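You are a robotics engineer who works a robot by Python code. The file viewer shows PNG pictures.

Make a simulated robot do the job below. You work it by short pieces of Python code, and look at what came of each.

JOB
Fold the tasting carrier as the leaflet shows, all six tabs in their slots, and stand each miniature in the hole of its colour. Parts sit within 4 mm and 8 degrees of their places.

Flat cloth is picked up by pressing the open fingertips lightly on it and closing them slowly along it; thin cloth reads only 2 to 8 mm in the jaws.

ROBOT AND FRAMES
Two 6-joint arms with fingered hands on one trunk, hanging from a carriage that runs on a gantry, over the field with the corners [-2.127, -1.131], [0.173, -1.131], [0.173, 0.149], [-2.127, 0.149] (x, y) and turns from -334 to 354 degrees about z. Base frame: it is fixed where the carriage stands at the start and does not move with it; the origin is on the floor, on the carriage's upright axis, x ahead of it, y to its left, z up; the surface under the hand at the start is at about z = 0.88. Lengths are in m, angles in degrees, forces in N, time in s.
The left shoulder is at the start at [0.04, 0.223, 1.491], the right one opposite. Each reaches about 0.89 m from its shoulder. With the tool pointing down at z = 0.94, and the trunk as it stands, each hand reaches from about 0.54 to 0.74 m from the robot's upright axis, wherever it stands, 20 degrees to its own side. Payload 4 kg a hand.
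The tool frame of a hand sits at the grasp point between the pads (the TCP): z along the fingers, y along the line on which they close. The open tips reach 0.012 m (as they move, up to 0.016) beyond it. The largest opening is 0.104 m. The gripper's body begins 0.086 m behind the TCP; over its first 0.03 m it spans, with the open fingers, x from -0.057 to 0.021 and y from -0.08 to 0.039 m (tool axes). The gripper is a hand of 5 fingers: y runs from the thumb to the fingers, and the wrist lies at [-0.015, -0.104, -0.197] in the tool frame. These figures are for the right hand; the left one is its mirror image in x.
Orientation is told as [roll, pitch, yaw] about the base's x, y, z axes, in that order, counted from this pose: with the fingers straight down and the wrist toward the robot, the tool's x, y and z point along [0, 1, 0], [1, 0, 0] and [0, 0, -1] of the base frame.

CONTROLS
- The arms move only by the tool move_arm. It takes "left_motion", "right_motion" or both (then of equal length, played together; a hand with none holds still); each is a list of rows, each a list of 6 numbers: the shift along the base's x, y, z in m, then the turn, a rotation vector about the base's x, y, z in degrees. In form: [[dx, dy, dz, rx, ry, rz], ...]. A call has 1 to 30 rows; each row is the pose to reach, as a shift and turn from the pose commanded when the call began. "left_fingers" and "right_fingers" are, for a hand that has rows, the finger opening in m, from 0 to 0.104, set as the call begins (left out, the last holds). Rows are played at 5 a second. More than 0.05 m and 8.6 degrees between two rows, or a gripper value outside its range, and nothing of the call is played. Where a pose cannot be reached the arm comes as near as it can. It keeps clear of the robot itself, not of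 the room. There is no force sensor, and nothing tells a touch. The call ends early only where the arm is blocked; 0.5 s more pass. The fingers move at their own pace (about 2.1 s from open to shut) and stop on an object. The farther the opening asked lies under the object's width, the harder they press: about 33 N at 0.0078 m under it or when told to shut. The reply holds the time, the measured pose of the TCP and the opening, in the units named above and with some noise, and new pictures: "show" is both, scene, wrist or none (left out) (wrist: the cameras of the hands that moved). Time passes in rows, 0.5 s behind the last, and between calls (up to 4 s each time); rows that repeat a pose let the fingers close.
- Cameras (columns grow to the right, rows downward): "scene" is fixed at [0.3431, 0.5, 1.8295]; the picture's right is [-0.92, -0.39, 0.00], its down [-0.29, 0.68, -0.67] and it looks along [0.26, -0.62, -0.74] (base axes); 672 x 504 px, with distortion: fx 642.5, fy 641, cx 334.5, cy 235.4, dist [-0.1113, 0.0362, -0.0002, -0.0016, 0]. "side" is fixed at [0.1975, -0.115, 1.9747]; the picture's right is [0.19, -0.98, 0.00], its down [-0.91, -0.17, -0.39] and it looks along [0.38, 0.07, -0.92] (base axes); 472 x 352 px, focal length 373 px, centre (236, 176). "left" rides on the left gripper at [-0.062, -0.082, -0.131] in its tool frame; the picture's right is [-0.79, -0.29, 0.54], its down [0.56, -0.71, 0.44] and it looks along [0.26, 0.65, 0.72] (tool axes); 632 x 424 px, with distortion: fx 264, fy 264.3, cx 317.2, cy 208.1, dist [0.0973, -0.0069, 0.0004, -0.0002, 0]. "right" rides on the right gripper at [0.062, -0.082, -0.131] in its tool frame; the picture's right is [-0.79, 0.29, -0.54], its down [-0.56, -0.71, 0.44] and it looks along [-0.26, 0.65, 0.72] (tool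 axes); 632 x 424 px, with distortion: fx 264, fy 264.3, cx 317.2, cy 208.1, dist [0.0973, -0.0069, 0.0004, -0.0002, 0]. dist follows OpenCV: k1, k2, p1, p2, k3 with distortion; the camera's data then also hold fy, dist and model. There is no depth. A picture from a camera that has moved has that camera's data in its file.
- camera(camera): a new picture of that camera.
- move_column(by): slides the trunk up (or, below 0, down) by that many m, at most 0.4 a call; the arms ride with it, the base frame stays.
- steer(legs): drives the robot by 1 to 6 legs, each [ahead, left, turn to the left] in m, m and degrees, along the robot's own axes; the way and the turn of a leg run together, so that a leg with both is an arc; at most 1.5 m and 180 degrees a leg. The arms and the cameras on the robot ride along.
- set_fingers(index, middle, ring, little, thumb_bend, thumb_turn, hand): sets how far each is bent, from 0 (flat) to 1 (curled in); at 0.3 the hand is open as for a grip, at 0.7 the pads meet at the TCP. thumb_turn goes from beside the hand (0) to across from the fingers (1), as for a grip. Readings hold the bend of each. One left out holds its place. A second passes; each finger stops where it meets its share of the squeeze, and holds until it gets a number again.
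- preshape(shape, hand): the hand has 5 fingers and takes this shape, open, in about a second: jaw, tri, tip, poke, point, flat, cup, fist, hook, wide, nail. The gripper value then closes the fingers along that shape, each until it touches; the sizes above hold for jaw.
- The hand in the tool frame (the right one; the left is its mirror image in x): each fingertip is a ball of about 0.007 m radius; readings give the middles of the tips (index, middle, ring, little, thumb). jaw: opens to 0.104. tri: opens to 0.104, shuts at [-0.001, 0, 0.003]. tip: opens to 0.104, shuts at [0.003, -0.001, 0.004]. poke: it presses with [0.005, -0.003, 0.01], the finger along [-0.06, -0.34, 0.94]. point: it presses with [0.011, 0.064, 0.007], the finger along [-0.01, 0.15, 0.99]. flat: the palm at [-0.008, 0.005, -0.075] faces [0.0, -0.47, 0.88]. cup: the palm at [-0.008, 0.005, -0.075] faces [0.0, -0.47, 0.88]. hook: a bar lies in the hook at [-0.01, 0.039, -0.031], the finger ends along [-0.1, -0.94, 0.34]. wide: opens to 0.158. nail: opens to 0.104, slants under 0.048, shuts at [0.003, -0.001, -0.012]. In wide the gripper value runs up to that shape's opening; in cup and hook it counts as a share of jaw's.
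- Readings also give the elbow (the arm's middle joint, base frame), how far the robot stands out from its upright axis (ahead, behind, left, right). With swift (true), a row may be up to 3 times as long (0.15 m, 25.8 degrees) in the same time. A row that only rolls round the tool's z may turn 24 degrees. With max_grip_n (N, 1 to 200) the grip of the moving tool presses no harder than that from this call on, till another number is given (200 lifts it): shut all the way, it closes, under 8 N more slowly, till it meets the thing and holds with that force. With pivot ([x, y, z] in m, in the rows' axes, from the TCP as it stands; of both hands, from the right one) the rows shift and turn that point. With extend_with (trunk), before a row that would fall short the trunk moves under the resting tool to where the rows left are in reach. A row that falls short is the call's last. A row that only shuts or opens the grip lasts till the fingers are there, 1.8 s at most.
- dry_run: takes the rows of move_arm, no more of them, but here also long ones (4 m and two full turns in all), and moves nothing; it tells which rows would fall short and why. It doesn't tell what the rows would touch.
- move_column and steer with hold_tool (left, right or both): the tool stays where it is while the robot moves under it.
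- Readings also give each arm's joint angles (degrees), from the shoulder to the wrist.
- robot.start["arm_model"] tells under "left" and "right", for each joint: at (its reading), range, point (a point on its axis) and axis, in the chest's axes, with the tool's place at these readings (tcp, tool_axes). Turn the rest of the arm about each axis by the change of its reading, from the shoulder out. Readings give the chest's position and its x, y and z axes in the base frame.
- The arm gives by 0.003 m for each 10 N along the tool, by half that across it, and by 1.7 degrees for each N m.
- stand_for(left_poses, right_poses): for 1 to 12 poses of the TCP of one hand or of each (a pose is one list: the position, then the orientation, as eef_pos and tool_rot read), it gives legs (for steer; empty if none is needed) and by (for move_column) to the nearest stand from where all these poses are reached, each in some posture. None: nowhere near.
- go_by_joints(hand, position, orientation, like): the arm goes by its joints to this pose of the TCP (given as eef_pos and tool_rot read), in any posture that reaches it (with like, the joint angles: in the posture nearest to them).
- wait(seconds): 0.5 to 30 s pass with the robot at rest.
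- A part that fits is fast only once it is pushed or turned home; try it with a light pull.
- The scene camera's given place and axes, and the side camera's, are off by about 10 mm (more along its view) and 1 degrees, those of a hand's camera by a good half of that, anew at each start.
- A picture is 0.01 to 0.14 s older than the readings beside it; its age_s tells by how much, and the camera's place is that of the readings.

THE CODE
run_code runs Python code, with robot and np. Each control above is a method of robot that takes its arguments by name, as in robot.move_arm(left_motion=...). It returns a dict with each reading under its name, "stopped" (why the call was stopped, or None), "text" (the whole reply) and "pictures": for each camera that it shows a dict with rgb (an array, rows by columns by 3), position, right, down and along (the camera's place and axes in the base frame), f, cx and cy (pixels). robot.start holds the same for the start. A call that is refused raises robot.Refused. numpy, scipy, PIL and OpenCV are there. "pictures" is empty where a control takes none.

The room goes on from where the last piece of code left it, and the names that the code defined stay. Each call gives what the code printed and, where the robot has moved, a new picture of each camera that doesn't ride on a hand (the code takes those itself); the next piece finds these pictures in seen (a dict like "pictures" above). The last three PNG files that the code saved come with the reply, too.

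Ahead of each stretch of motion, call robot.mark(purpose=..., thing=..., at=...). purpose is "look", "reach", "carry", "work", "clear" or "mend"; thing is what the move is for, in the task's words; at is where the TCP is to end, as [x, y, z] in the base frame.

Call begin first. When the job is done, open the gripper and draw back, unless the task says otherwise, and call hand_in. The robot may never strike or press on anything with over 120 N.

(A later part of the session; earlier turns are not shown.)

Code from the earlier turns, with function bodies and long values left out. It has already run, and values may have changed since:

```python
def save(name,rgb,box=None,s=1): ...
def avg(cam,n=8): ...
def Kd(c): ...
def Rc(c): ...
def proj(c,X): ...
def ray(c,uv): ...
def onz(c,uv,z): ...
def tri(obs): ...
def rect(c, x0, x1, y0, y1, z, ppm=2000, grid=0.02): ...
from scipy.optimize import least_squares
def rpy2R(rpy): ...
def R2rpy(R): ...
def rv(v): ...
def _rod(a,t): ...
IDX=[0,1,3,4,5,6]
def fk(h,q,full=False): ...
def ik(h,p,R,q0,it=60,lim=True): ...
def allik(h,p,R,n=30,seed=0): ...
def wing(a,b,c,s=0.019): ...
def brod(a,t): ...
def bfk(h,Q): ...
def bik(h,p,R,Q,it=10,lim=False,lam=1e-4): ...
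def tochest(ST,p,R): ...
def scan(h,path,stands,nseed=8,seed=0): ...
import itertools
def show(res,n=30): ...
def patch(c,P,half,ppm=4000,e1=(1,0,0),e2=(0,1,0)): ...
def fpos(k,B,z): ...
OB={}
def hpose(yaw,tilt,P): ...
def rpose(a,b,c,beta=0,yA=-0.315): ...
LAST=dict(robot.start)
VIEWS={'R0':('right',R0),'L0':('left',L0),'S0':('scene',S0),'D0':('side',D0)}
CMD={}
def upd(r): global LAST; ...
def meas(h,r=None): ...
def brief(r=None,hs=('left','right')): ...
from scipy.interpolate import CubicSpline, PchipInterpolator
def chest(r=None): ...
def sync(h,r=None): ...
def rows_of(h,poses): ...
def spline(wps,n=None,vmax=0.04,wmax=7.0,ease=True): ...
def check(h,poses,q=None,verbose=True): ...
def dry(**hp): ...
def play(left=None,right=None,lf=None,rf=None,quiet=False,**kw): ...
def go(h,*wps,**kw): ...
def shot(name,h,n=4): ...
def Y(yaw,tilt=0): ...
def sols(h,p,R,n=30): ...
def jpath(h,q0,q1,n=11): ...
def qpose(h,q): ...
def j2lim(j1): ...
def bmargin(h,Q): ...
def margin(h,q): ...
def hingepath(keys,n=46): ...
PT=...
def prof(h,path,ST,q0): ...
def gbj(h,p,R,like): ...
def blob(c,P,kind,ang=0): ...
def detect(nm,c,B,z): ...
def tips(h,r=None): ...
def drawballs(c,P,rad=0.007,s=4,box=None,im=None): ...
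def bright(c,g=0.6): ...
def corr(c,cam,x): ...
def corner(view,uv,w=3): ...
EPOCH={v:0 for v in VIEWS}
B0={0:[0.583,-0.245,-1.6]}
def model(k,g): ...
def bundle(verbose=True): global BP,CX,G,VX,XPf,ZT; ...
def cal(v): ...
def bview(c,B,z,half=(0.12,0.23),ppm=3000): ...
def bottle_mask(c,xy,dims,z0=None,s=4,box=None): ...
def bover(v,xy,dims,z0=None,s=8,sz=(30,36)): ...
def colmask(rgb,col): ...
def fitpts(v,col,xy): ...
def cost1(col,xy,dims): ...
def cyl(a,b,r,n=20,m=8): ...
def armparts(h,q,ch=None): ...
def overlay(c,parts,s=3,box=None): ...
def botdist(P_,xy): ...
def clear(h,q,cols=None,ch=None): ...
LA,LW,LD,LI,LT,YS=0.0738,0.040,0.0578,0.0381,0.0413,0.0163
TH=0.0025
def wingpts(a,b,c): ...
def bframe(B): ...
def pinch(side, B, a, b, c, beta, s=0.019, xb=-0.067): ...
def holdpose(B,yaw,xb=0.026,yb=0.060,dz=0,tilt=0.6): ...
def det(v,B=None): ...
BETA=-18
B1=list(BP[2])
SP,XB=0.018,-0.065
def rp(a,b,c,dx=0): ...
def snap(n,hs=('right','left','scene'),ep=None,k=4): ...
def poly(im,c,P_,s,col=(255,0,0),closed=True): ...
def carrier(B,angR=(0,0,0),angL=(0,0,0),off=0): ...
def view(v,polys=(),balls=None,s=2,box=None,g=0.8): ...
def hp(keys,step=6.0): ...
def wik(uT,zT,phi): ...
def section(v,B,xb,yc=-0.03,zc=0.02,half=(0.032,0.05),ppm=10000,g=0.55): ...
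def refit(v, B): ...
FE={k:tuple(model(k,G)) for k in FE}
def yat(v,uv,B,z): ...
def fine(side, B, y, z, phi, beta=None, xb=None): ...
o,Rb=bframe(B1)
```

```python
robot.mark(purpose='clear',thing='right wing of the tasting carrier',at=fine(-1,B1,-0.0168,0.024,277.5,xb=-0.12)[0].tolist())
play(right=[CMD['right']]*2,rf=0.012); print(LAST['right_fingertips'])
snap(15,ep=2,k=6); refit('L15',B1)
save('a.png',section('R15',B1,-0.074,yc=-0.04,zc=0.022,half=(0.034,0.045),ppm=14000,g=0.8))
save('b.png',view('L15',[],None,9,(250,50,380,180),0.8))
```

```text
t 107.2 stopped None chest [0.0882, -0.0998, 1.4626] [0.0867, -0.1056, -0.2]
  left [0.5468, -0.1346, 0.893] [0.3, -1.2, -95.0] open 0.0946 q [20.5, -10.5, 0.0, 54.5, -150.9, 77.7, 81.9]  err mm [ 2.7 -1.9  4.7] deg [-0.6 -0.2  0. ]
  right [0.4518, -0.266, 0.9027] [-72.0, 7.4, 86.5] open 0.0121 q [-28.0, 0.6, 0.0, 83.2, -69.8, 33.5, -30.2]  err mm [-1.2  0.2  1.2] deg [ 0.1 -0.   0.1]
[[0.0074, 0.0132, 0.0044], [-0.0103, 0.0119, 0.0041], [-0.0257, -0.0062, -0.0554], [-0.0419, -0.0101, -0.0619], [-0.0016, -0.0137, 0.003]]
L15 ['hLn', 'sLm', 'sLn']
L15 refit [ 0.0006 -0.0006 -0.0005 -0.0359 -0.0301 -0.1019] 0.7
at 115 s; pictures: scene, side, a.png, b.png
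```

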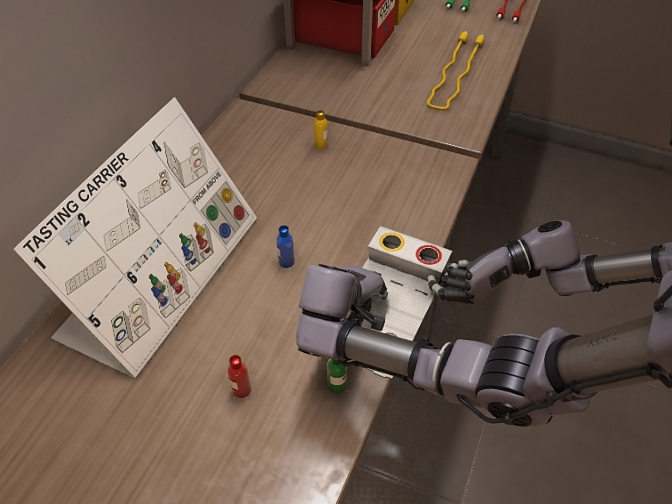

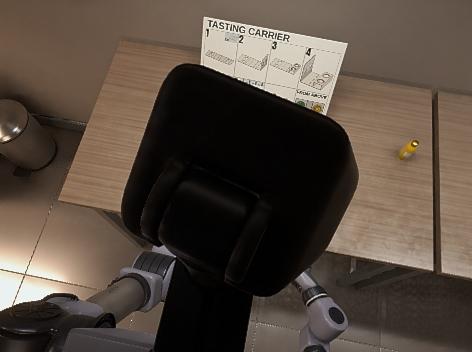

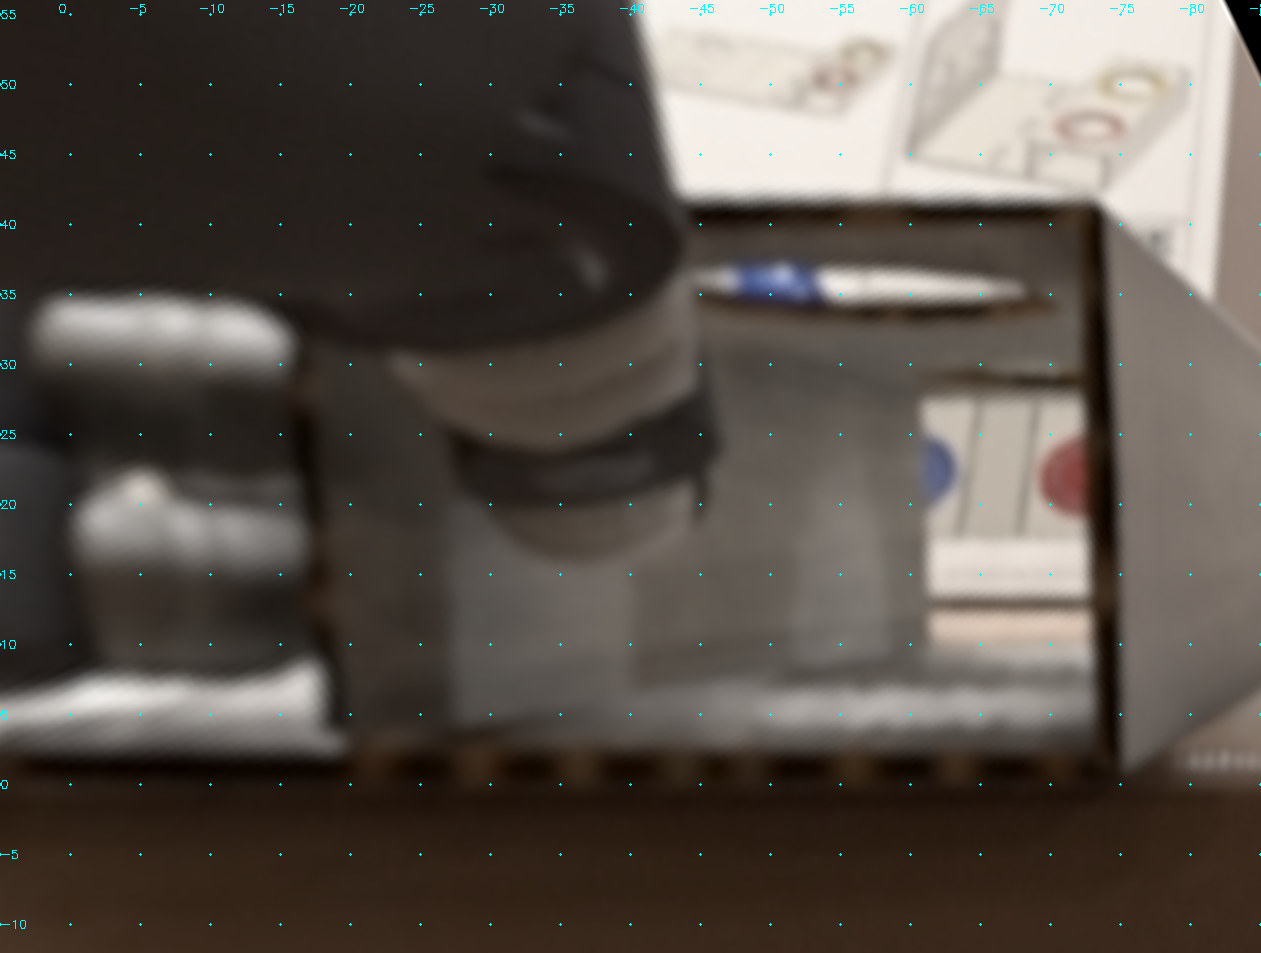

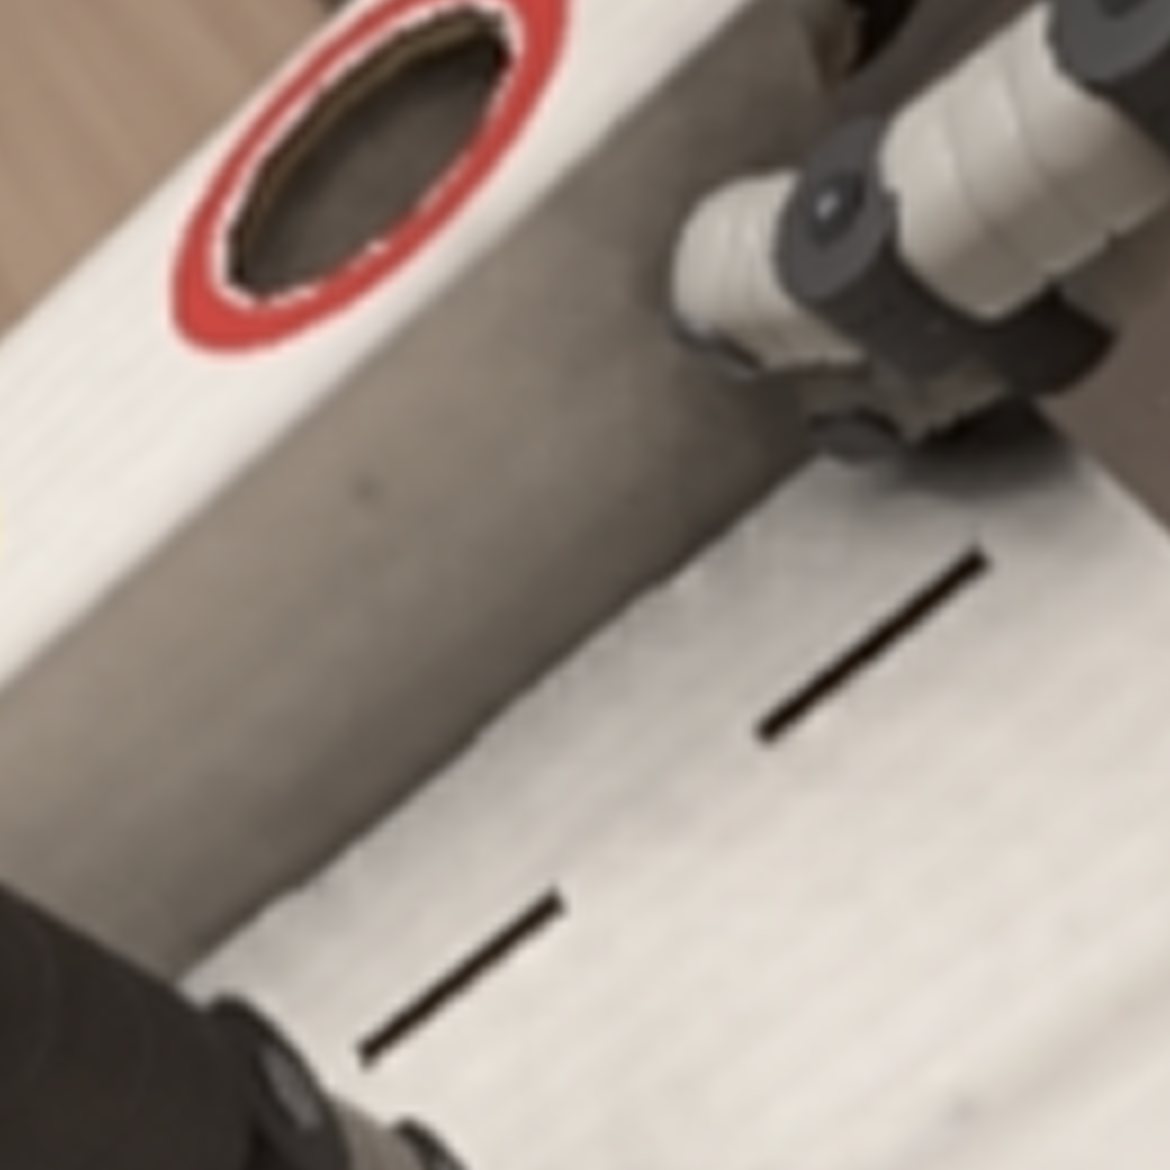

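```python
pr=fine(-1,B1,-0.0168,0.0215,277.5,xb=-0.085); pr2=fine(-1,B1,-0.022,0.05,277.5,xb=-0.15)
pa=go('right',pr,pr2,vmax=0.022); print(len(pa))
Bt=np.array([0.5115,-0.2536+0.007,2.3])   # slightly past the aim, for fingertip slip
def moved(pose,Ba,Bb):
    oa,Ra=bframe(Ba); ob,Rb=bframe(Bb); M=Rb@Ra.T; return ob+M@(pose[0]-oa),M@pose[1]
pl=moved((CMD['left'][0]+np.array([-0.001,0,0.0012]),CMD['left'][1]),B1,Bt)
pb=[CMD['left']]*3+go('left',pl,n=7); Q=check('left',pb); print(clear('left',Q[-1])); check('right',pa)
r=dry(left=pb,right=pa+[pa[-1]]*(len(pb)-len(pa)))
```

```text
7
left n 10 min margin [80.  1. 52. 12. 38. 85.] max step 2.0 err 0.0 end [  14.  -10.    0.   64. -152.   77.   87.]
[(32, 'j6', 'green'), (40, 'j7', 'green'), (43, 'fore', 'green')]
right n 7 min margin [ 24.  11.  50.  95.  80. 137.] max step 2.8 err 0.0 end [-42.  -0.   0.  94. -66.  35. -35.]
dry: every row is in reach
left fingertips at the last pose, as now bent (base frame): [[0.513, -0.182, 0.887], [0.534, -0.183, 0.886], [0.555, -0.182, 0.89], [0.579, -0.178, 0.908], [0.521, -0.068, 0.888]]
right fingertips at the last pose, as now bent (base frame): [[0.37, -0.254, 0.921], [0.376, -0.252, 0.938], [0.323, -0.265, 0.973], [0.322, -0.265, 0.991], [0.37, -0.28, 0.933]]
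at 117 s; pictures: scene, side
```

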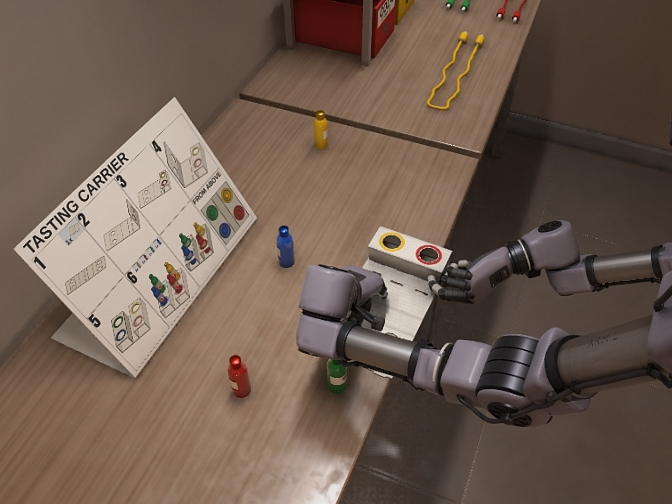

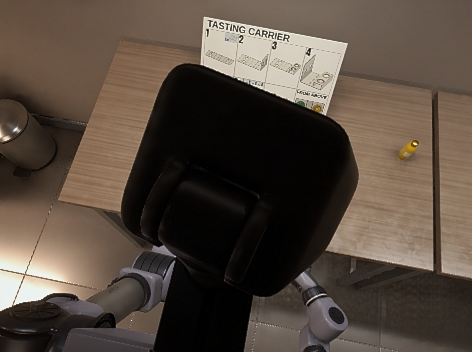

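```python
pl=moved((CMD['left'][0]+np.array([-0.002,0,0.0012]),CMD['left'][1]),B1,Bt)
pb=[CMD['left']]*3+go('left',pl,n=7)
robot.mark(purpose='work',thing='tasting carrier',at=pl[0].tolist())
play(left=pb,right=pa)
snap(16,ep=3)
save('a.png',np.vstack([rect(cal(v),0.41,0.63,-0.42,0.06,ZT,2400) for v in ('L16','S16')]))
```

```text
t 120.1 stopped None chest [0.0883, -0.0999, 1.4626] [0.0867, -0.1056, -0.2]
  left [0.5269, -0.1267, 0.8944] [0.3, -1.2, -89.0] open 0.0951 q [13.6, -10.3, 0.0, 64.6, -151.1, 77.4, 87.0]  err mm [ 4.8 -2.7  4.9] deg [-0.6 -0.3  0.1]
  right [0.3677, -0.2659, 0.931] [-72.0, 7.4, 86.5] open 0.0121 q [-42.5, 0.0, 0.0, 94.8, -66.5, 34.5, -35.0]  err mm [-0.1  0.2 -0. ] deg [ 0.1 -0.   0.1]
at 124 s; pictures: scene, side, a.png
```

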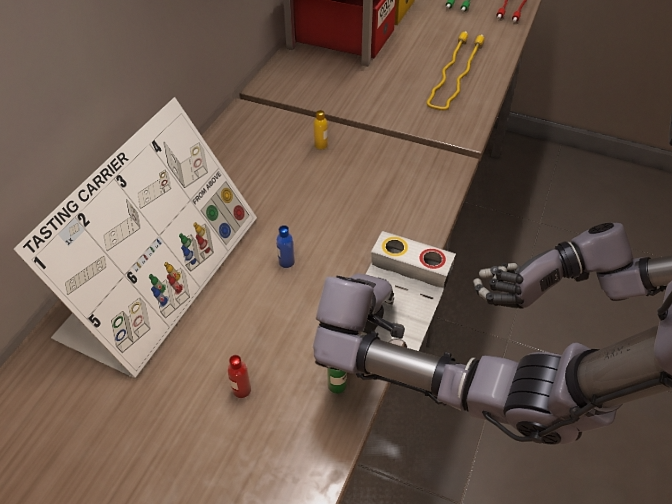

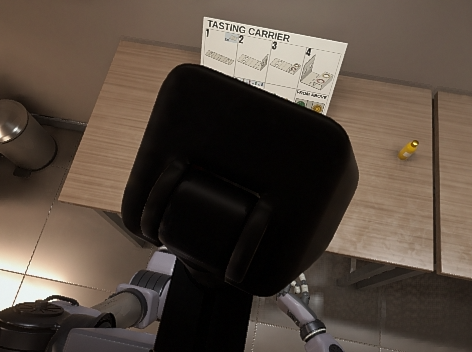

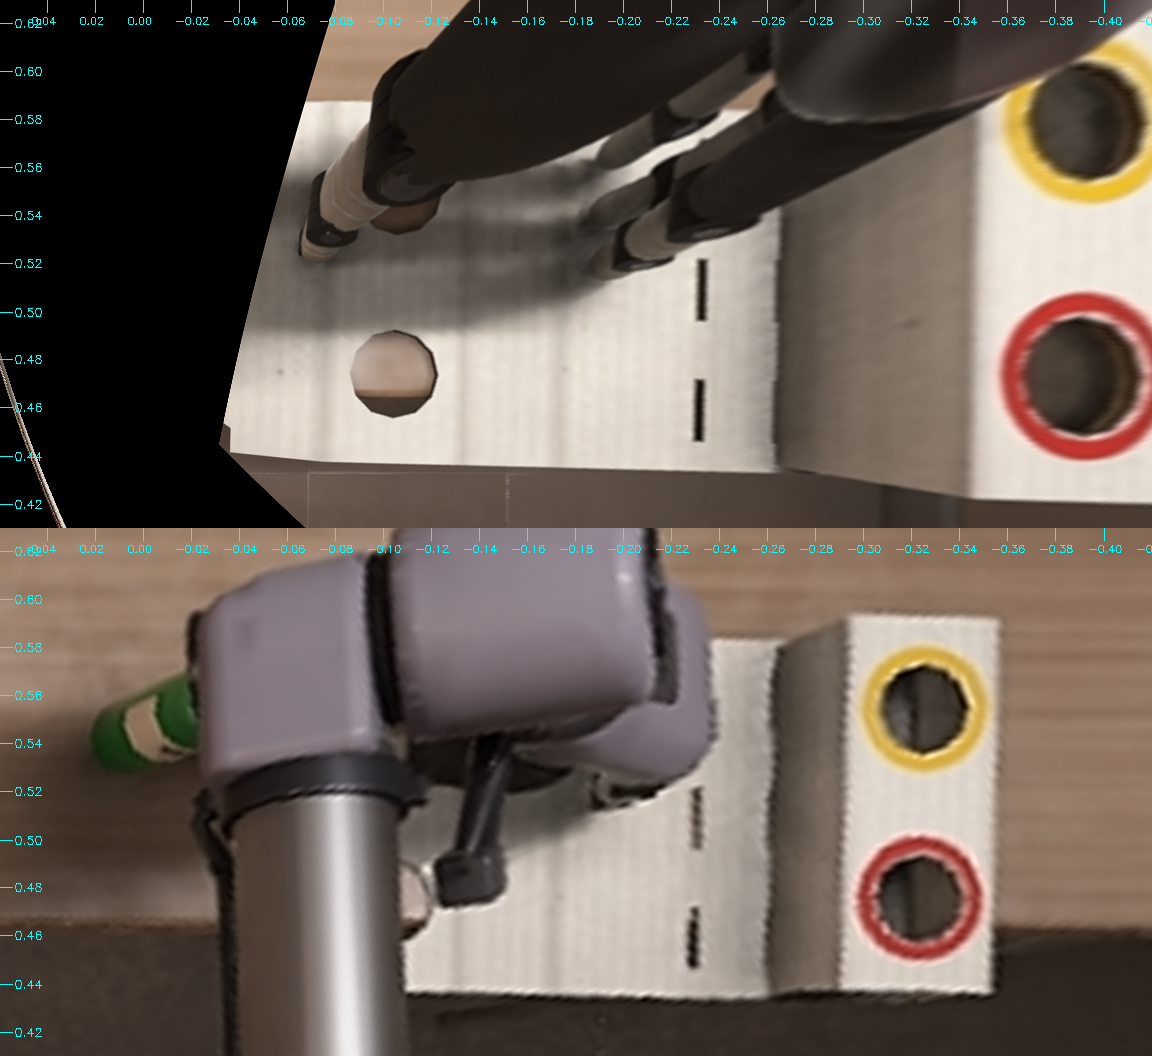

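```python
B2=[0.504,-0.245,-0.8]
def deckhold(B,yaw,tilt,dz=0,xb=0.003,yb=-0.052):
    o,Rb=bframe(B); return hpose(yaw+B[2],tilt,o+Rb@np.array([xb,yb,LW+0.0005+0.0085+dz]))
stands=np.array(list(itertools.product([0.05,0.088,0.12],[-0.46,-0.44,-0.42,-0.40,-0.38],[1.44,1.4626,1.49],[-4,0,4])),float)
holds=[(yaw,tl) for tl in (6,14) for yaw in (85,95,105)]
HM=np.zeros((len(stands),len(holds)));HQ={}
for j,(yw,tl) in enumerate(holds):
    ST,sid,Q0,Q,mg,step=scan('right',[deckhold(B2,yw,tl)],stands,20)
    for i in np.argsort(mg): HM[sid[i],j]=mg[i]; HQ[sid[i],j]=Q0[i][IDX].round(0)
PT['used']=[(0,0,0),(10,16,24),(16,24,33),(33,48,66),(58,62,88),(80,71,99),(90.5,80.7,107)]
path=[pinch(1,B2,*t,BETA,SP,XB) for t in hingepath(PT['used'])]
ST,sid,Q0,Q,mg,step=scan('left',path,stands,12)
sc=np.minimum(mg,HM[sid].max(1)); done=set()
for i in np.argsort(-sc):
    if sid[i] in done: continue
    done.add(sid[i]); 
    if len(done)<8 or (ST[i][0]==0.088 and ST[i][2]==1.4626 and ST[i][3]==0): print('  ',ST[i],Q0[i][IDX].round(0),'mg',mg[i].round(0),HM[sid[i]].astype(int),HQ.get((sid[i],np.argmax(HM[sid[i]]))))
```

```text
[ 0.05   -0.4     1.4626 -4.    ] [-26.  19.  97. 153.  27.  56.] mg 10.0 [-5 -1  3  0  4 10] [  34.  -11.   31. -139.   80.   66.]
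   [ 0.05 -0.4   1.44 -4.  ] [-28.  21. 102. 156.  31.  55.] mg 8.0 [-7 -2  1 -2  2  7] [  31.  -12.   39. -140.   85.   70.]
   [ 0.05   -0.42    1.4626 -4.    ] [-26.  22.  96. 154.  26.  58.] mg 10.0 [-9 -4  0 -4  0  7] [  35.  -13.   27. -140.   77.   66.]
   [ 0.05   -0.4     1.4626  0.    ] [-23.  17.  95. 158.  25.  47.] mg 6.0 [ 0  4  8  4  9 13] [  30.   -8.   38. -137.   82.   69.]
   [ 0.088  -0.4     1.4626  0.    ] [-29.  17.  99. 154.  24.  52.] mg 6.0 [-3 -1  1  2  4  7] [  21.   -9.   53. -139.   86.   72.]
   [ 0.05   -0.44    1.4626 -4.    ] [-26.  25.  95. 156.  25.  60.] mg 8.0 [-13  -8  -1  -8  -2   5] [  37.  -15.   23. -140.   74.   66.]
   [ 0.05   -0.38    1.4626 -4.    ] [-26.  16.  98. 152.  28.  54.] mg 5.0 [-1  2  6  3  7 13] [  33.  -10.   33. -138.   82.   66.]
   [ 0.088  -0.42    1.4626  0.    ] [-29.  20.  98. 155.  23.  54.] mg 9.0 [-8 -5 -2 -2  0  4] [  21.  -11.   51. -140.   84.   72.]
   [ 0.088  -0.44    1.4626  0.    ] [-29.  23.  97. 156.  23.  56.] mg 8.0 [-12  -9  -5  -6  -3   0] [  22.  -13.   49. -141.   83.   73.]
   [ 0.088  -0.38    1.4626  0.    ] [-29.  14. 100. 152.  24.  50.] mg 1.0 [ 1  2  5  7  8 11] [  20.   -7.   54. -137.   88.   72.]
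   [ 0.088  -0.46    1.4626  0.    ] [-29.  26.  96. 157.  22.  58.] mg 7.0 [-17 -13  -8 -11  -7  -2] [  23.  -15.   46. -143.   81.   73.]
at 124 s; pictures: none, as the robot has not moved
```

```python
Ba=[0.5085,-0.2465,-1.3]
pl=moved(CMD['left'],Ba,[0.5075,-0.2435,0.2])
pb=go('left',pl,n=2,ease=False)
up1=(pl[0]+[0.002,0,0.008],pl[1]); up2=(pl[0]+[0.002,0.025,0.07],pl[1]); up3=(pl[0]+[-0.01,0.08,0.13],rv([0,0,5])@pl[1])
pb+=spline([pl,up1],n=2,ease=False)+spline([up1,up2,up3],vmax=0.035)
Q=check('left',pb); print(min(clear('left',q)[0] for q in Q)); r=dry(left=pb)
if 'short' not in r['text']:
    robot.mark(purpose='clear',thing='tasting carrier',at=up3[0].tolist())
    play(left=pb); snap(17,('left','scene'),ep=4)
    robot.mark(purpose='reach',thing='left wing of the tasting carrier',at=[0.47,-0.35,1.02])
    r=upd(robot.steer(legs=[[-0.033,-0.30,-2]])); sync('left');sync('right'); brief()
    snap(18,ep=4)
    save('a.png',np.vstack([rect(cal(v),0.41,0.63,-0.42,0.06,ZT,2400) for v in ('L17','S18')]))
```

```text
left n 11 min margin [75.  1. 48. 12. 18. 67.] max step 5.3 err 0.0 end [   9.   -1.    0.   96. -143.   97.  105.]
(33, 'j6', 'green')
dry: every row is in reach
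left fingertips at the last pose, as now bent (base frame): [[0.504, -0.1, 1.017], [0.525, -0.098, 1.016], [0.546, -0.095, 1.02], [0.569, -0.088, 1.038], [0.5, 0.019, 1.017]]
t 127.1 stopped None chest [0.0878, -0.0998, 1.4626] [0.0867, -0.1056, -0.2]
  left [0.5072, -0.0401, 1.0182] [-0.1, -0.3, -82.8] open 0.104 q [8.9, -0.8, 0.0, 96.2, -143.4, 97.7, 104.8]  err mm [-0.7  0.6 -1.3] deg [ 0.3  0.1 -0.2]
  right [0.3672, -0.2653, 0.9313] [-72.0, 7.4, 86.5] open 0.0121 q [-42.5, 0.0, 0.0, 94.8, -66.5, 34.5, -34.9]  err mm [-0.6  0.8  0.3] deg [ 0.1 -0.   0.1]
t 129.4 stopped None chest [0.0497, -0.402, 1.4613] [0.0495, -0.3997, -1.6]
  left [0.4699, -0.3548, 1.0167] [-0.1, -0.4, -84.7] open 0.104 q [9.0, -0.8, 0.0, 96.2, -143.4, 97.7, 104.8]  err mm [0. 0. 0.] deg [0. 0. 0.]
  right [0.3236, -0.5774, 0.9319] [-71.9, 7.5, 84.9] open 0.0121 q [-42.5, 0.0, 0.0, 94.8, -66.5, 34.5, -35.0]  err mm [0. 0. 0.] deg [0. 0. 0.]
at 129 s; pictures: scene, side, a.png
```

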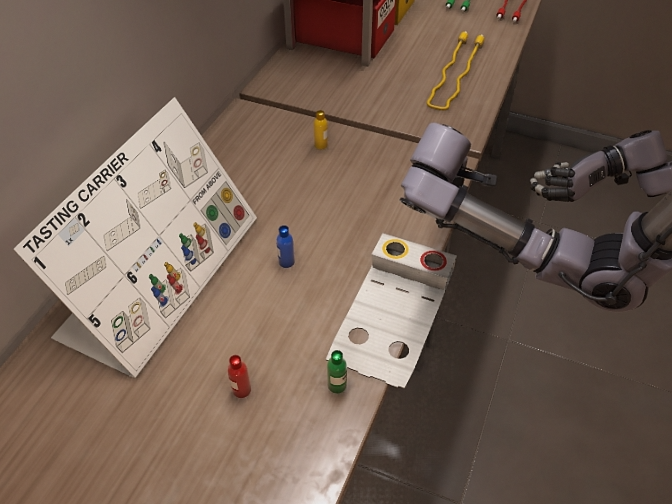

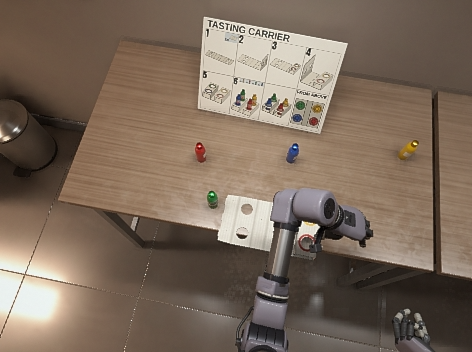

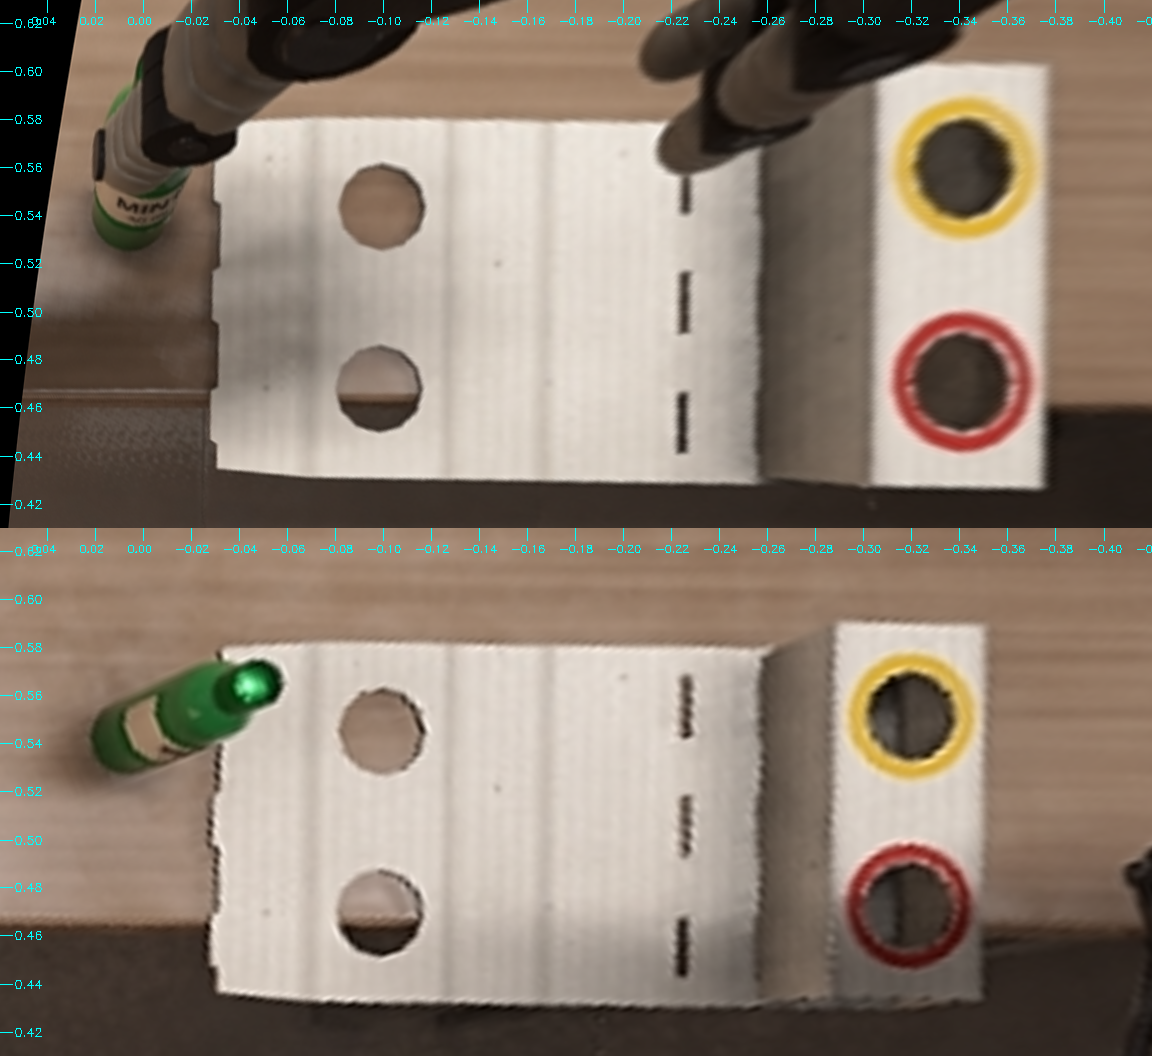

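```python
FEALL=dict(FE); FE={k:v for k,v in FE.items() if k[1]=='L'}
VIEWS['D18']=('side',avg('side',6)); EPOCH['D18']=4
B0[4]=[0.505,-0.242,-0.8]
for v in ('L17','S17','S18','D18'): det(v,B0[4])
for v in ('R8','L8'): EPOCH[v]=2
FE=dict(FEALL); det('R8'); FE={k:v for k,v in FE.items() if k[1]=='L'}
bundle(False); B2=list(BP[4])
def lp(a,b,c,dx=0): return pinch(1,B2,a,b,c,BETA,SP,XB+dx)
pre=lp(0,0,0,-0.125); pre=(pre[0]+[0,0,0.02],pre[1])
s=sols('left',*pre); print([q.round(0) for q in s]); qp=[q for q in s if q[4]>100][0]
jpath('left',LAST['left_joint angles'],qp,16)
cp,cR=chest(); hd=np.degrees(np.arctan2(cR[1,0],cR[0,0])); print(hd)
for pn in ('used','uniform'):
    m,o=prof('left',[lp(*t) for t in hingepath(PT[pn])],[*cp,hd],[-29,13,0,105,151,32,52]); print('   ',pn,m,o[:,7].max().round(4))
for yw,tl in ((95,14),(100,14),(100,10)):
    m,o=prof('right',[deckhold(B2,yw,tl,0.05),deckhold(B2,yw,tl)],[*cp,hd],[30,-8,0,38,-137,82,69]); print('hold',yw,tl,m,o[:,7].max().round(4),o[-1].round(0))
```

```text
L17 ['hLf', 'hLn', 'sLm', 'sLn']
S17 ['hLn', 'sLm', 'sLn']
S18 ['hLf', 'hLn', 'sLf', 'sLm', 'sLn']
D18 ['hLf', 'hLn']
R8 ['hRf', 'sLf', 'sLm', 'sRf', 'sRm']
scene [ 0.0048  0.0028 -0.011   0.3948  0.1082  0.4779] +- [0.003  0.0029 0.0017 0.1313 0.1368 0.0822]
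side [ 0.0058  0.0015  0.007  -0.2127  0.5604 -0.1947] +- [0.0055 0.0054 0.0024 0.262  0.2746 0.123 ]
left [ 0.0019 -0.0009 -0.0007  0.0061  0.5693 -0.486 ] +- [0.0005 0.0005 0.0007 0.0816 0.0768 0.0797]
right [ 0.0016  0.0017  0.0016 -0.0447 -0.3855 -0.5327] +- [0.0006 0.0006 0.0008 0.0912 0.0858 0.0756]
G [0.038  0.1427 0.0499 0.0163] +- [0.0001 0.0002 0.0001 0.0001] ztop 0.8826 0.0005
blank 0 [ 0.5771 -0.2486 -1.4887] +- [0.0005 0.0004 0.0778]
blank 1 [ 0.519  -0.2536 -3.447 ] +- [0.0005 0.0004 0.0986]
blank 2 [ 0.5189 -0.2533 -3.5393] +- [0.0005 0.0004 0.0909]
blank 4 [ 0.5051 -0.2413 -0.8141] +- [0.0005 0.0004 0.1233]
[array([-43.,  12.,   0.,  90., -95., -16., -60.]), array([-44.,  20.,   0., 110., 140.,  26.,  70.])]
  0.0 tcp [ 0.47  -0.353  1.018] wrist [ 0.475 -0.247  1.215] z [ 0.   -0.01 -1.  ]
  0.1 tcp [ 0.45  -0.385  1.054] wrist [ 0.455 -0.224  1.209] z [ 0.03 -0.31 -0.95]
  0.1 tcp [ 0.433 -0.399  1.102] wrist [ 0.437 -0.198  1.201] z [ 0.04 -0.59 -0.81]
  0.2 tcp [ 0.421 -0.392  1.156] wrist [ 0.419 -0.171  1.189] z [ 0.06 -0.8  -0.59]
  0.3 tcp [ 0.415 -0.365  1.207] wrist [ 0.402 -0.144  1.172] z [ 0.09 -0.94 -0.33]
  0.3 tcp [ 0.417 -0.318  1.248] wrist [ 0.385 -0.119  1.151] z [ 0.14 -0.99 -0.04]
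  0.4 tcp [ 0.423 -0.258  1.272] wrist [ 0.366 -0.098  1.126] z [ 0.23 -0.95  0.22]
  0.5 tcp [ 0.432 -0.19   1.275] wrist [ 0.345 -0.081  1.1  ] z [ 0.33 -0.83  0.44]
  0.5 tcp [ 0.44  -0.123  1.256] wrist [ 0.323 -0.071  1.073] z [ 0.46 -0.66  0.59]
  0.6 tcp [ 0.444 -0.063  1.216] wrist [ 0.298 -0.066  1.047] z [ 0.59 -0.46  0.66]
  0.7 tcp [ 0.441 -0.018  1.161] wrist [ 0.27  -0.067  1.025] z [ 0.71 -0.26  0.66]
  0.7 tcp [0.429 0.01  1.097] wrist [ 0.242 -0.073  1.007] z [ 0.81 -0.08  0.58]
  0.8 tcp [0.409 0.019 1.032] wrist [ 0.213 -0.083  0.996] z [0.88 0.07 0.46]
  0.9 tcp [0.381 0.009 0.974] wrist [ 0.184 -0.096  0.992] z [0.93 0.18 0.31]
  0.9 tcp [ 0.35  -0.016  0.929] wrist [ 0.158 -0.109  0.996] z [0.96 0.25 0.15]
  1.0 tcp [ 0.318 -0.049  0.901] wrist [ 0.134 -0.122  1.006] z [ 0.96  0.3  -0.  ]
-1.7879427814308377
    used [ 40.9   4.8  36.    7.3  19.3 107.2] 0.0
    uniform [ 41.3   3.6  40.9   7.3  21.8 109.2] 0.0
hold 95 14 [86.7  1.6 47.4 24.4 29.1 88. ] 0.0 [  23.  -10.    0.   49. -138.   78.   77.    0.]
hold 100 14 [90.4  2.6 40.6 24.4 27.1 91.9] 0.0 [  27.  -10.    0.   43. -138.   80.   73.    0.]
hold 100 10 [90.   1.3 45.1 19.3 25.7 89.5] 0.0 [  26.  -11.    0.   47. -143.   81.   76.    0.]
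at 129 s; pictures: none, as the robot has not moved
```

```python
def jspline(h,qs,n=None,wmax=7.6,vmax=0.04):
    qs=np.array(qs,float); d=np.abs(np.diff(qs,axis=0)).max(1); s=np.r_[0,np.cumsum(d)]
    f=PchipInterpolator(s,qs); ss=np.linspace(0,s[-1],200); PS=[qpose(h,f(x)) for x in ss]
    # blend out the small model error at the start
    e=CMD[h][0]-PS[0][0]; PS=[(p+e*(1-i/199),R) for i,(p,R) in enumerate(PS)]
    return spline(PS,n=n,wmax=wmax,vmax=vmax)
def solve(h,pose,q0):
    cp,cR=chest(); q,e=ik(h,cR.T@(pose[0]-cp),cR.T@pose[1],q0,200); assert e<1e-3,e; return q
qL=np.array(LAST['left_joint angles']); qR=np.array(LAST['right_joint angles'])
preL=lp(0,0,0,-0.10); preL=(preL[0]+[0,0,0.012],preL[1]); qpre=solve('left',preL,qp)
qmid=(qL+qpre)/2; qmid[0]-=8; qmid[3]-=4
pL=jspline('left',[qL,qmid,qpre]); print(len(pL))
HYR,HTR=100,14
hov=deckhold(B2,HYR,HTR,0.012); qh=solve('right',hov,[30,-8,0,38,-137,82,69]); qh2=solve('right',deckhold(B2,HYR,HTR,0.07,xb=-0.01,yb=-0.07),qh)
qv=(qR+qh2)/2; qv[3]+=22; qv[1]+=6
pR=jspline('right',[qR,qv,qh2,qh]); print(len(pR))
ftR=np.array(robot.start['right_fingertips']); ftL=np.array(robot.start['left_fingertips'])
for nm,ps,ft in (('L',pL,ftL),('R',pR,ftR)):
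    for p,R in ps[::2]+ps[-1:]:
        F=p+ft@R.T; print(nm,p.round(3),'lowest tip',F[np.argmin(F[:,2])].round(3))
check('left',pL); Q=check('right',pR); print([min(P_[:,2].min() for P_ in armparts('right',q).values()).round(2) for q in Q])
```

```text
38
20
L [ 0.464 -0.361  1.019] lowest tip [ 0.459 -0.302  1.014]
L [ 0.44  -0.384  1.035] lowest tip [ 0.436 -0.328  1.017]
L [ 0.418 -0.398  1.063] lowest tip [ 0.414 -0.348  1.031]
L [ 0.403 -0.399  1.097] lowest tip [ 0.396 -0.359  1.054]
L [ 0.395 -0.385  1.133] lowest tip [ 0.385 -0.357  1.081]
L [ 0.395 -0.357  1.165] lowest tip [ 0.381 -0.343  1.109]
L [ 0.4   -0.318  1.189] lowest tip [ 0.381 -0.318  1.133]
L [ 0.408 -0.27   1.204] lowest tip [ 0.386 -0.284  1.151]
L [ 0.416 -0.215  1.206] lowest tip [ 0.392 -0.243  1.16 ]
L [ 0.423 -0.158  1.196] lowest tip [ 0.398 -0.197  1.159]
L [ 0.426 -0.103  1.173] lowest tip [ 0.475 -0.046  1.146]
L [ 0.424 -0.053  1.139] lowest tip [0.464 0.    1.096]
L [ 0.416 -0.013  1.098] lowest tip [0.447 0.032 1.04 ]
L [0.404 0.015 1.052] lowest tip [0.425 0.047 0.982]
L [0.389 0.028 1.005] lowest tip [0.401 0.045 0.928]
L [0.373 0.027 0.962] lowest tip [0.378 0.025 0.883]
L [0.358 0.012 0.927] lowest tip [ 0.359 -0.01   0.85 ]
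L [ 0.348 -0.014  0.903] lowest tip [ 0.347 -0.054  0.835]
L [ 0.343 -0.043  0.894] lowest tip [ 0.353 -0.069  0.833]
L [ 0.343 -0.049  0.893] lowest tip [ 0.349 -0.059  0.834]
R [ 0.334 -0.573  0.941] lowest tip [ 0.338 -0.517  0.924]
R [ 0.379 -0.547  0.986] lowest tip [ 0.379 -0.49   0.973]
R [ 0.424 -0.511  1.035] lowest tip [ 0.416 -0.454  1.026]
R [ 0.468 -0.467  1.077] lowest tip [ 0.489 -0.522  1.07 ]
R [ 0.499 -0.442  1.083] lowest tip [ 0.523 -0.495  1.074]
R [ 0.511 -0.425  1.061] lowest tip [ 0.532 -0.478  1.047]
R [ 0.514 -0.41   1.037] lowest tip [ 0.532 -0.463  1.022]
R [ 0.512 -0.393  1.017] lowest tip [ 0.525 -0.447  1.   ]
R [ 0.505 -0.374  0.998] lowest tip [ 0.514 -0.429  0.981]
R [ 0.514 -0.353  0.947] lowest tip [ 0.523 -0.408  0.93 ]
R [ 0.517 -0.35   0.932] lowest tip [ 0.525 -0.406  0.916]
left n 38 min margin [26. 10. 37. 20. 18. 68.] max step 8.4 err 0.0 end [-40.  20.   0. 107. 144.  25.  66.]
right n 20 min margin [25.  3. 42. 25. 22. 90.] max step 12.9 err 0.0 end [  26.  -11.    0.   46. -138.   82.   75.]
[np.float64(0.91), np.float64(0.93), np.float64(0.94), np.float64(0.96), np.float64(0.98), np.float64(1.0), np.float64(1.02), np.float64(1.05), np.float64(1.05), np.float64(1.05), np.float64(1.05), np.float64(1.06), np.float64(1.06), np.float64(1.06), np.float64(1.07), np.float64(1.07), np.float64(1.06), np.float64(1.04), np.float64(1.01), np.float64(1.0)]
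at 129 s; pictures: none, as the robot has not moved
```

```python
robot.mark(purpose='reach',thing='left wing of the tasting carrier',at=lp(0,0,0)[0].tolist())
upd(robot.preshape(shape='tri',hand='left'))
r=dry(left=pL[:18])
if 'short' not in r['text']:
    play(left=pL[:18],lf=0.024)
    r=dry(left=pL[18:],right=pR)
    if 'short' not in r['text']:
        play(left=pL[18:],right=pR,rf=0.104); print(tips('right')); print(LAST['left_fingertips'])
        snap(19,ep=4)
        AR=(92,88.5,92)
        save('a.png',view('L19',carrier(B2,AR,off=TH/2),tips('left')))
        save('b.png',view('R19',carrier(B2,AR,off=TH/2),tips('right')))
```

```text
dry: every row is in reach
left fingertips at the last pose, as now bent (base frame): [[0.438, -0.159, 1.253], [0.456, -0.156, 1.241], [0.415, -0.144, 1.164], [0.424, -0.138, 1.151], [0.395, -0.22, 1.161]]
t 134.4 stopped None chest [0.0498, -0.4024, 1.4613] [0.0494, -0.4002, -1.6]
  left [0.4205, -0.1842, 1.2051] [-120.6, -46.0, 50.8] open 0.0243 q [-21.9, 9.2, 0.0, 97.8, -10.9, 64.1, 86.8]  err mm [0.4 2.6 2.7] deg [ 0.2 -0.  -0. ]
  right [0.3237, -0.5777, 0.9319] [-71.9, 7.5, 84.9] open 0.0121 q [-42.5, 0.0, 0.0, 94.8, -66.5, 34.5, -35.0]  err mm [ 0.1 -0.3  0. ] deg [0. 0. 0.]
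dry: every row is in reach
left fingertips at the last pose, as now bent (base frame): [[0.345, -0.041, 0.875], [0.35, -0.057, 0.875], [0.298, -0.089, 0.901], [0.296, -0.107, 0.904], [0.346, -0.048, 0.914]]
right fingertips at the last pose, as now bent (base frame): [[0.509, -0.337, 0.931], [0.526, -0.334, 0.931], [0.547, -0.365, 0.983], [0.563, -0.367, 0.99], [0.521, -0.361, 0.926]]
t 139.6 stopped None chest [0.0498, -0.4023, 1.4613] [0.0494, -0.4002, -1.6]
  left [0.341, -0.0502, 0.8964] [-148.7, 89.6, 48.4] open 0.0243 q [-40.7, 20.0, 0.0, 107.8, 143.0, 25.4, 66.3]  err mm [-1.8 -0.8  3.1] deg [ 0.3 -0.3 -0.1]
  right [0.517, -0.3492, 0.9303] [0.1, -14.1, 99.1] open 0.1025 q [26.5, -10.6, 0.0, 44.9, -138.1, 81.2, 74.2]  err mm [ 0.5  0.7 -1.9] deg [ 0.1  0.1 -0.1]
[[ 0.4973 -0.2955  0.9414]
 [ 0.518  -0.2905  0.9407]
 [ 0.5456 -0.3644  0.9825]
 [ 0.5624 -0.3671  0.9878]
 [ 0.5258 -0.4061  0.9146]]
[[-0.0068, 0.0188, 0.0036], [0.0097, 0.0191, 0.0037], [0.0259, -0.0065, -0.0547], [0.0416, -0.0106, -0.0621], [-0.0001, -0.0203, 0.0035]]
at 140 s; pictures: scene, side, a.png, b.png
```

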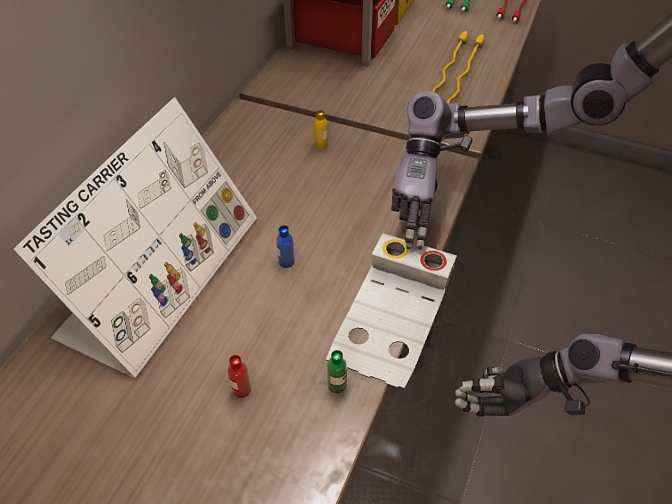

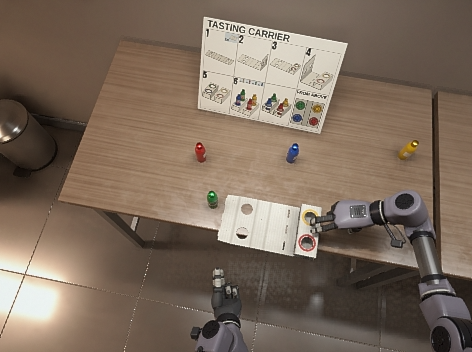

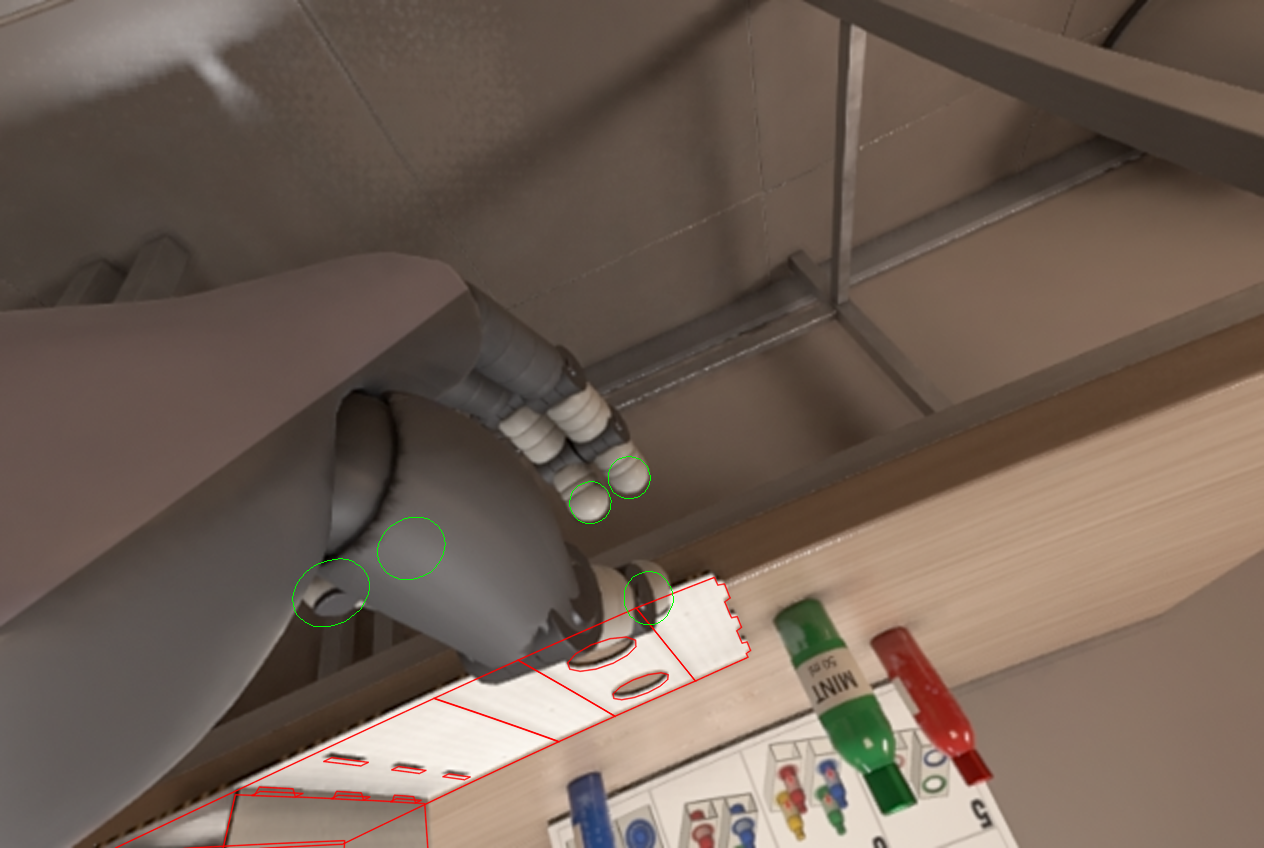

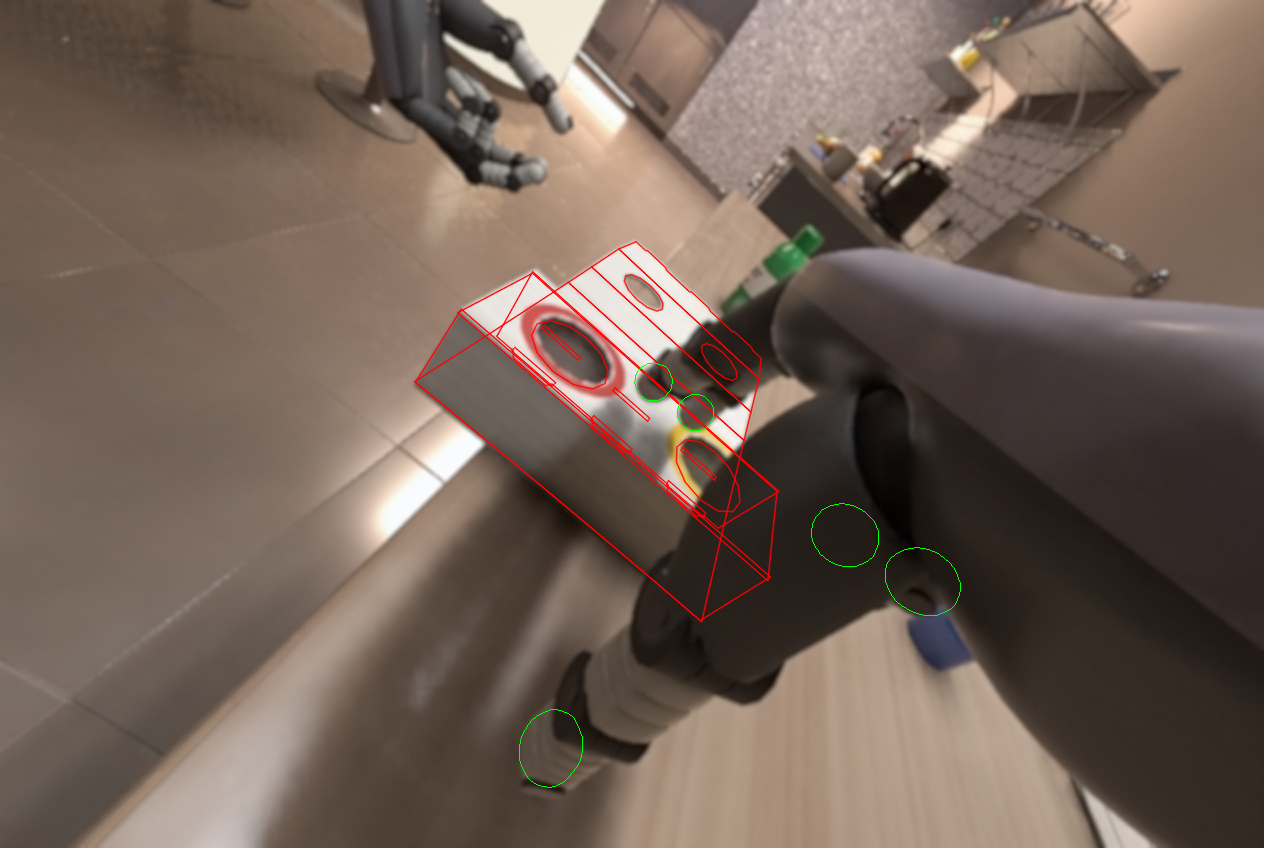

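```python
CMD['left']=(CMD['left'][0]+np.array([-0.001,0,0.002]),CMD['left'][1]); CMD['right']=(CMD['right'][0]+np.array([0.0003,0.0003,-0.001]),CMD['right'][1])
z0=CMD['right'][0][2]
pr=(CMD['right'][0]+np.array([0,0,-0.0125]),CMD['right'][1])
play(left=go('left',lp(0,0,0,-0.026),n=6),right=go('right',pr,n=6)); print(tips('right')); print(tips('left'))
snap(20,ep=4); det('L20'); det('S20')
save('a.png',view('L20',carrier(B2,AR,off=TH/2),tips('left'),4,(160,200,420,400)))
save('b.png',view('S20',carrier(B2,AR,off=TH/2),tips('left'),5,(300,210,520,420)))
```

```text
t 141.2 stopped None chest [0.0496, -0.4023, 1.4613] [0.0494, -0.4002, -1.6]
  left [0.4166, -0.0498, 0.8803] [-147.9, 89.7, 49.1] open 0.0243 q [-28.5, 18.9, 0.0, 98.4, 152.9, 25.0, 55.3]  err mm [-0.2  0.6 -1. ] deg [ 0.2 -0.2 -0.2]
  right [0.5175, -0.3483, 0.9191] [0.1, -14.1, 99.1] open 0.1026 q [27.3, -10.4, 0.0, 41.5, -137.6, 79.3, 72.4]  err mm [0.7 1.3 0.4] deg [ 0.1  0.1 -0.1]
[[ 0.4978 -0.2946  0.9302]
 [ 0.5185 -0.2896  0.9295]
 [ 0.5461 -0.3635  0.9713]
 [ 0.5629 -0.3662  0.9766]
 [ 0.5263 -0.4052  0.9034]]
[[ 0.4181 -0.0422  0.8615]
 [ 0.423  -0.0579  0.8612]
 [ 0.3718 -0.0906  0.8865]
 [ 0.3693 -0.1078  0.8905]
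 [ 0.4198 -0.0488  0.9006]]
L20 ['hLf', 'sLf', 'sLm']
S20 ['hLf', 'hLn', 'sLf', 'sLm', 'sLn']
at 141 s; pictures: scene, side, a.png, b.png
```

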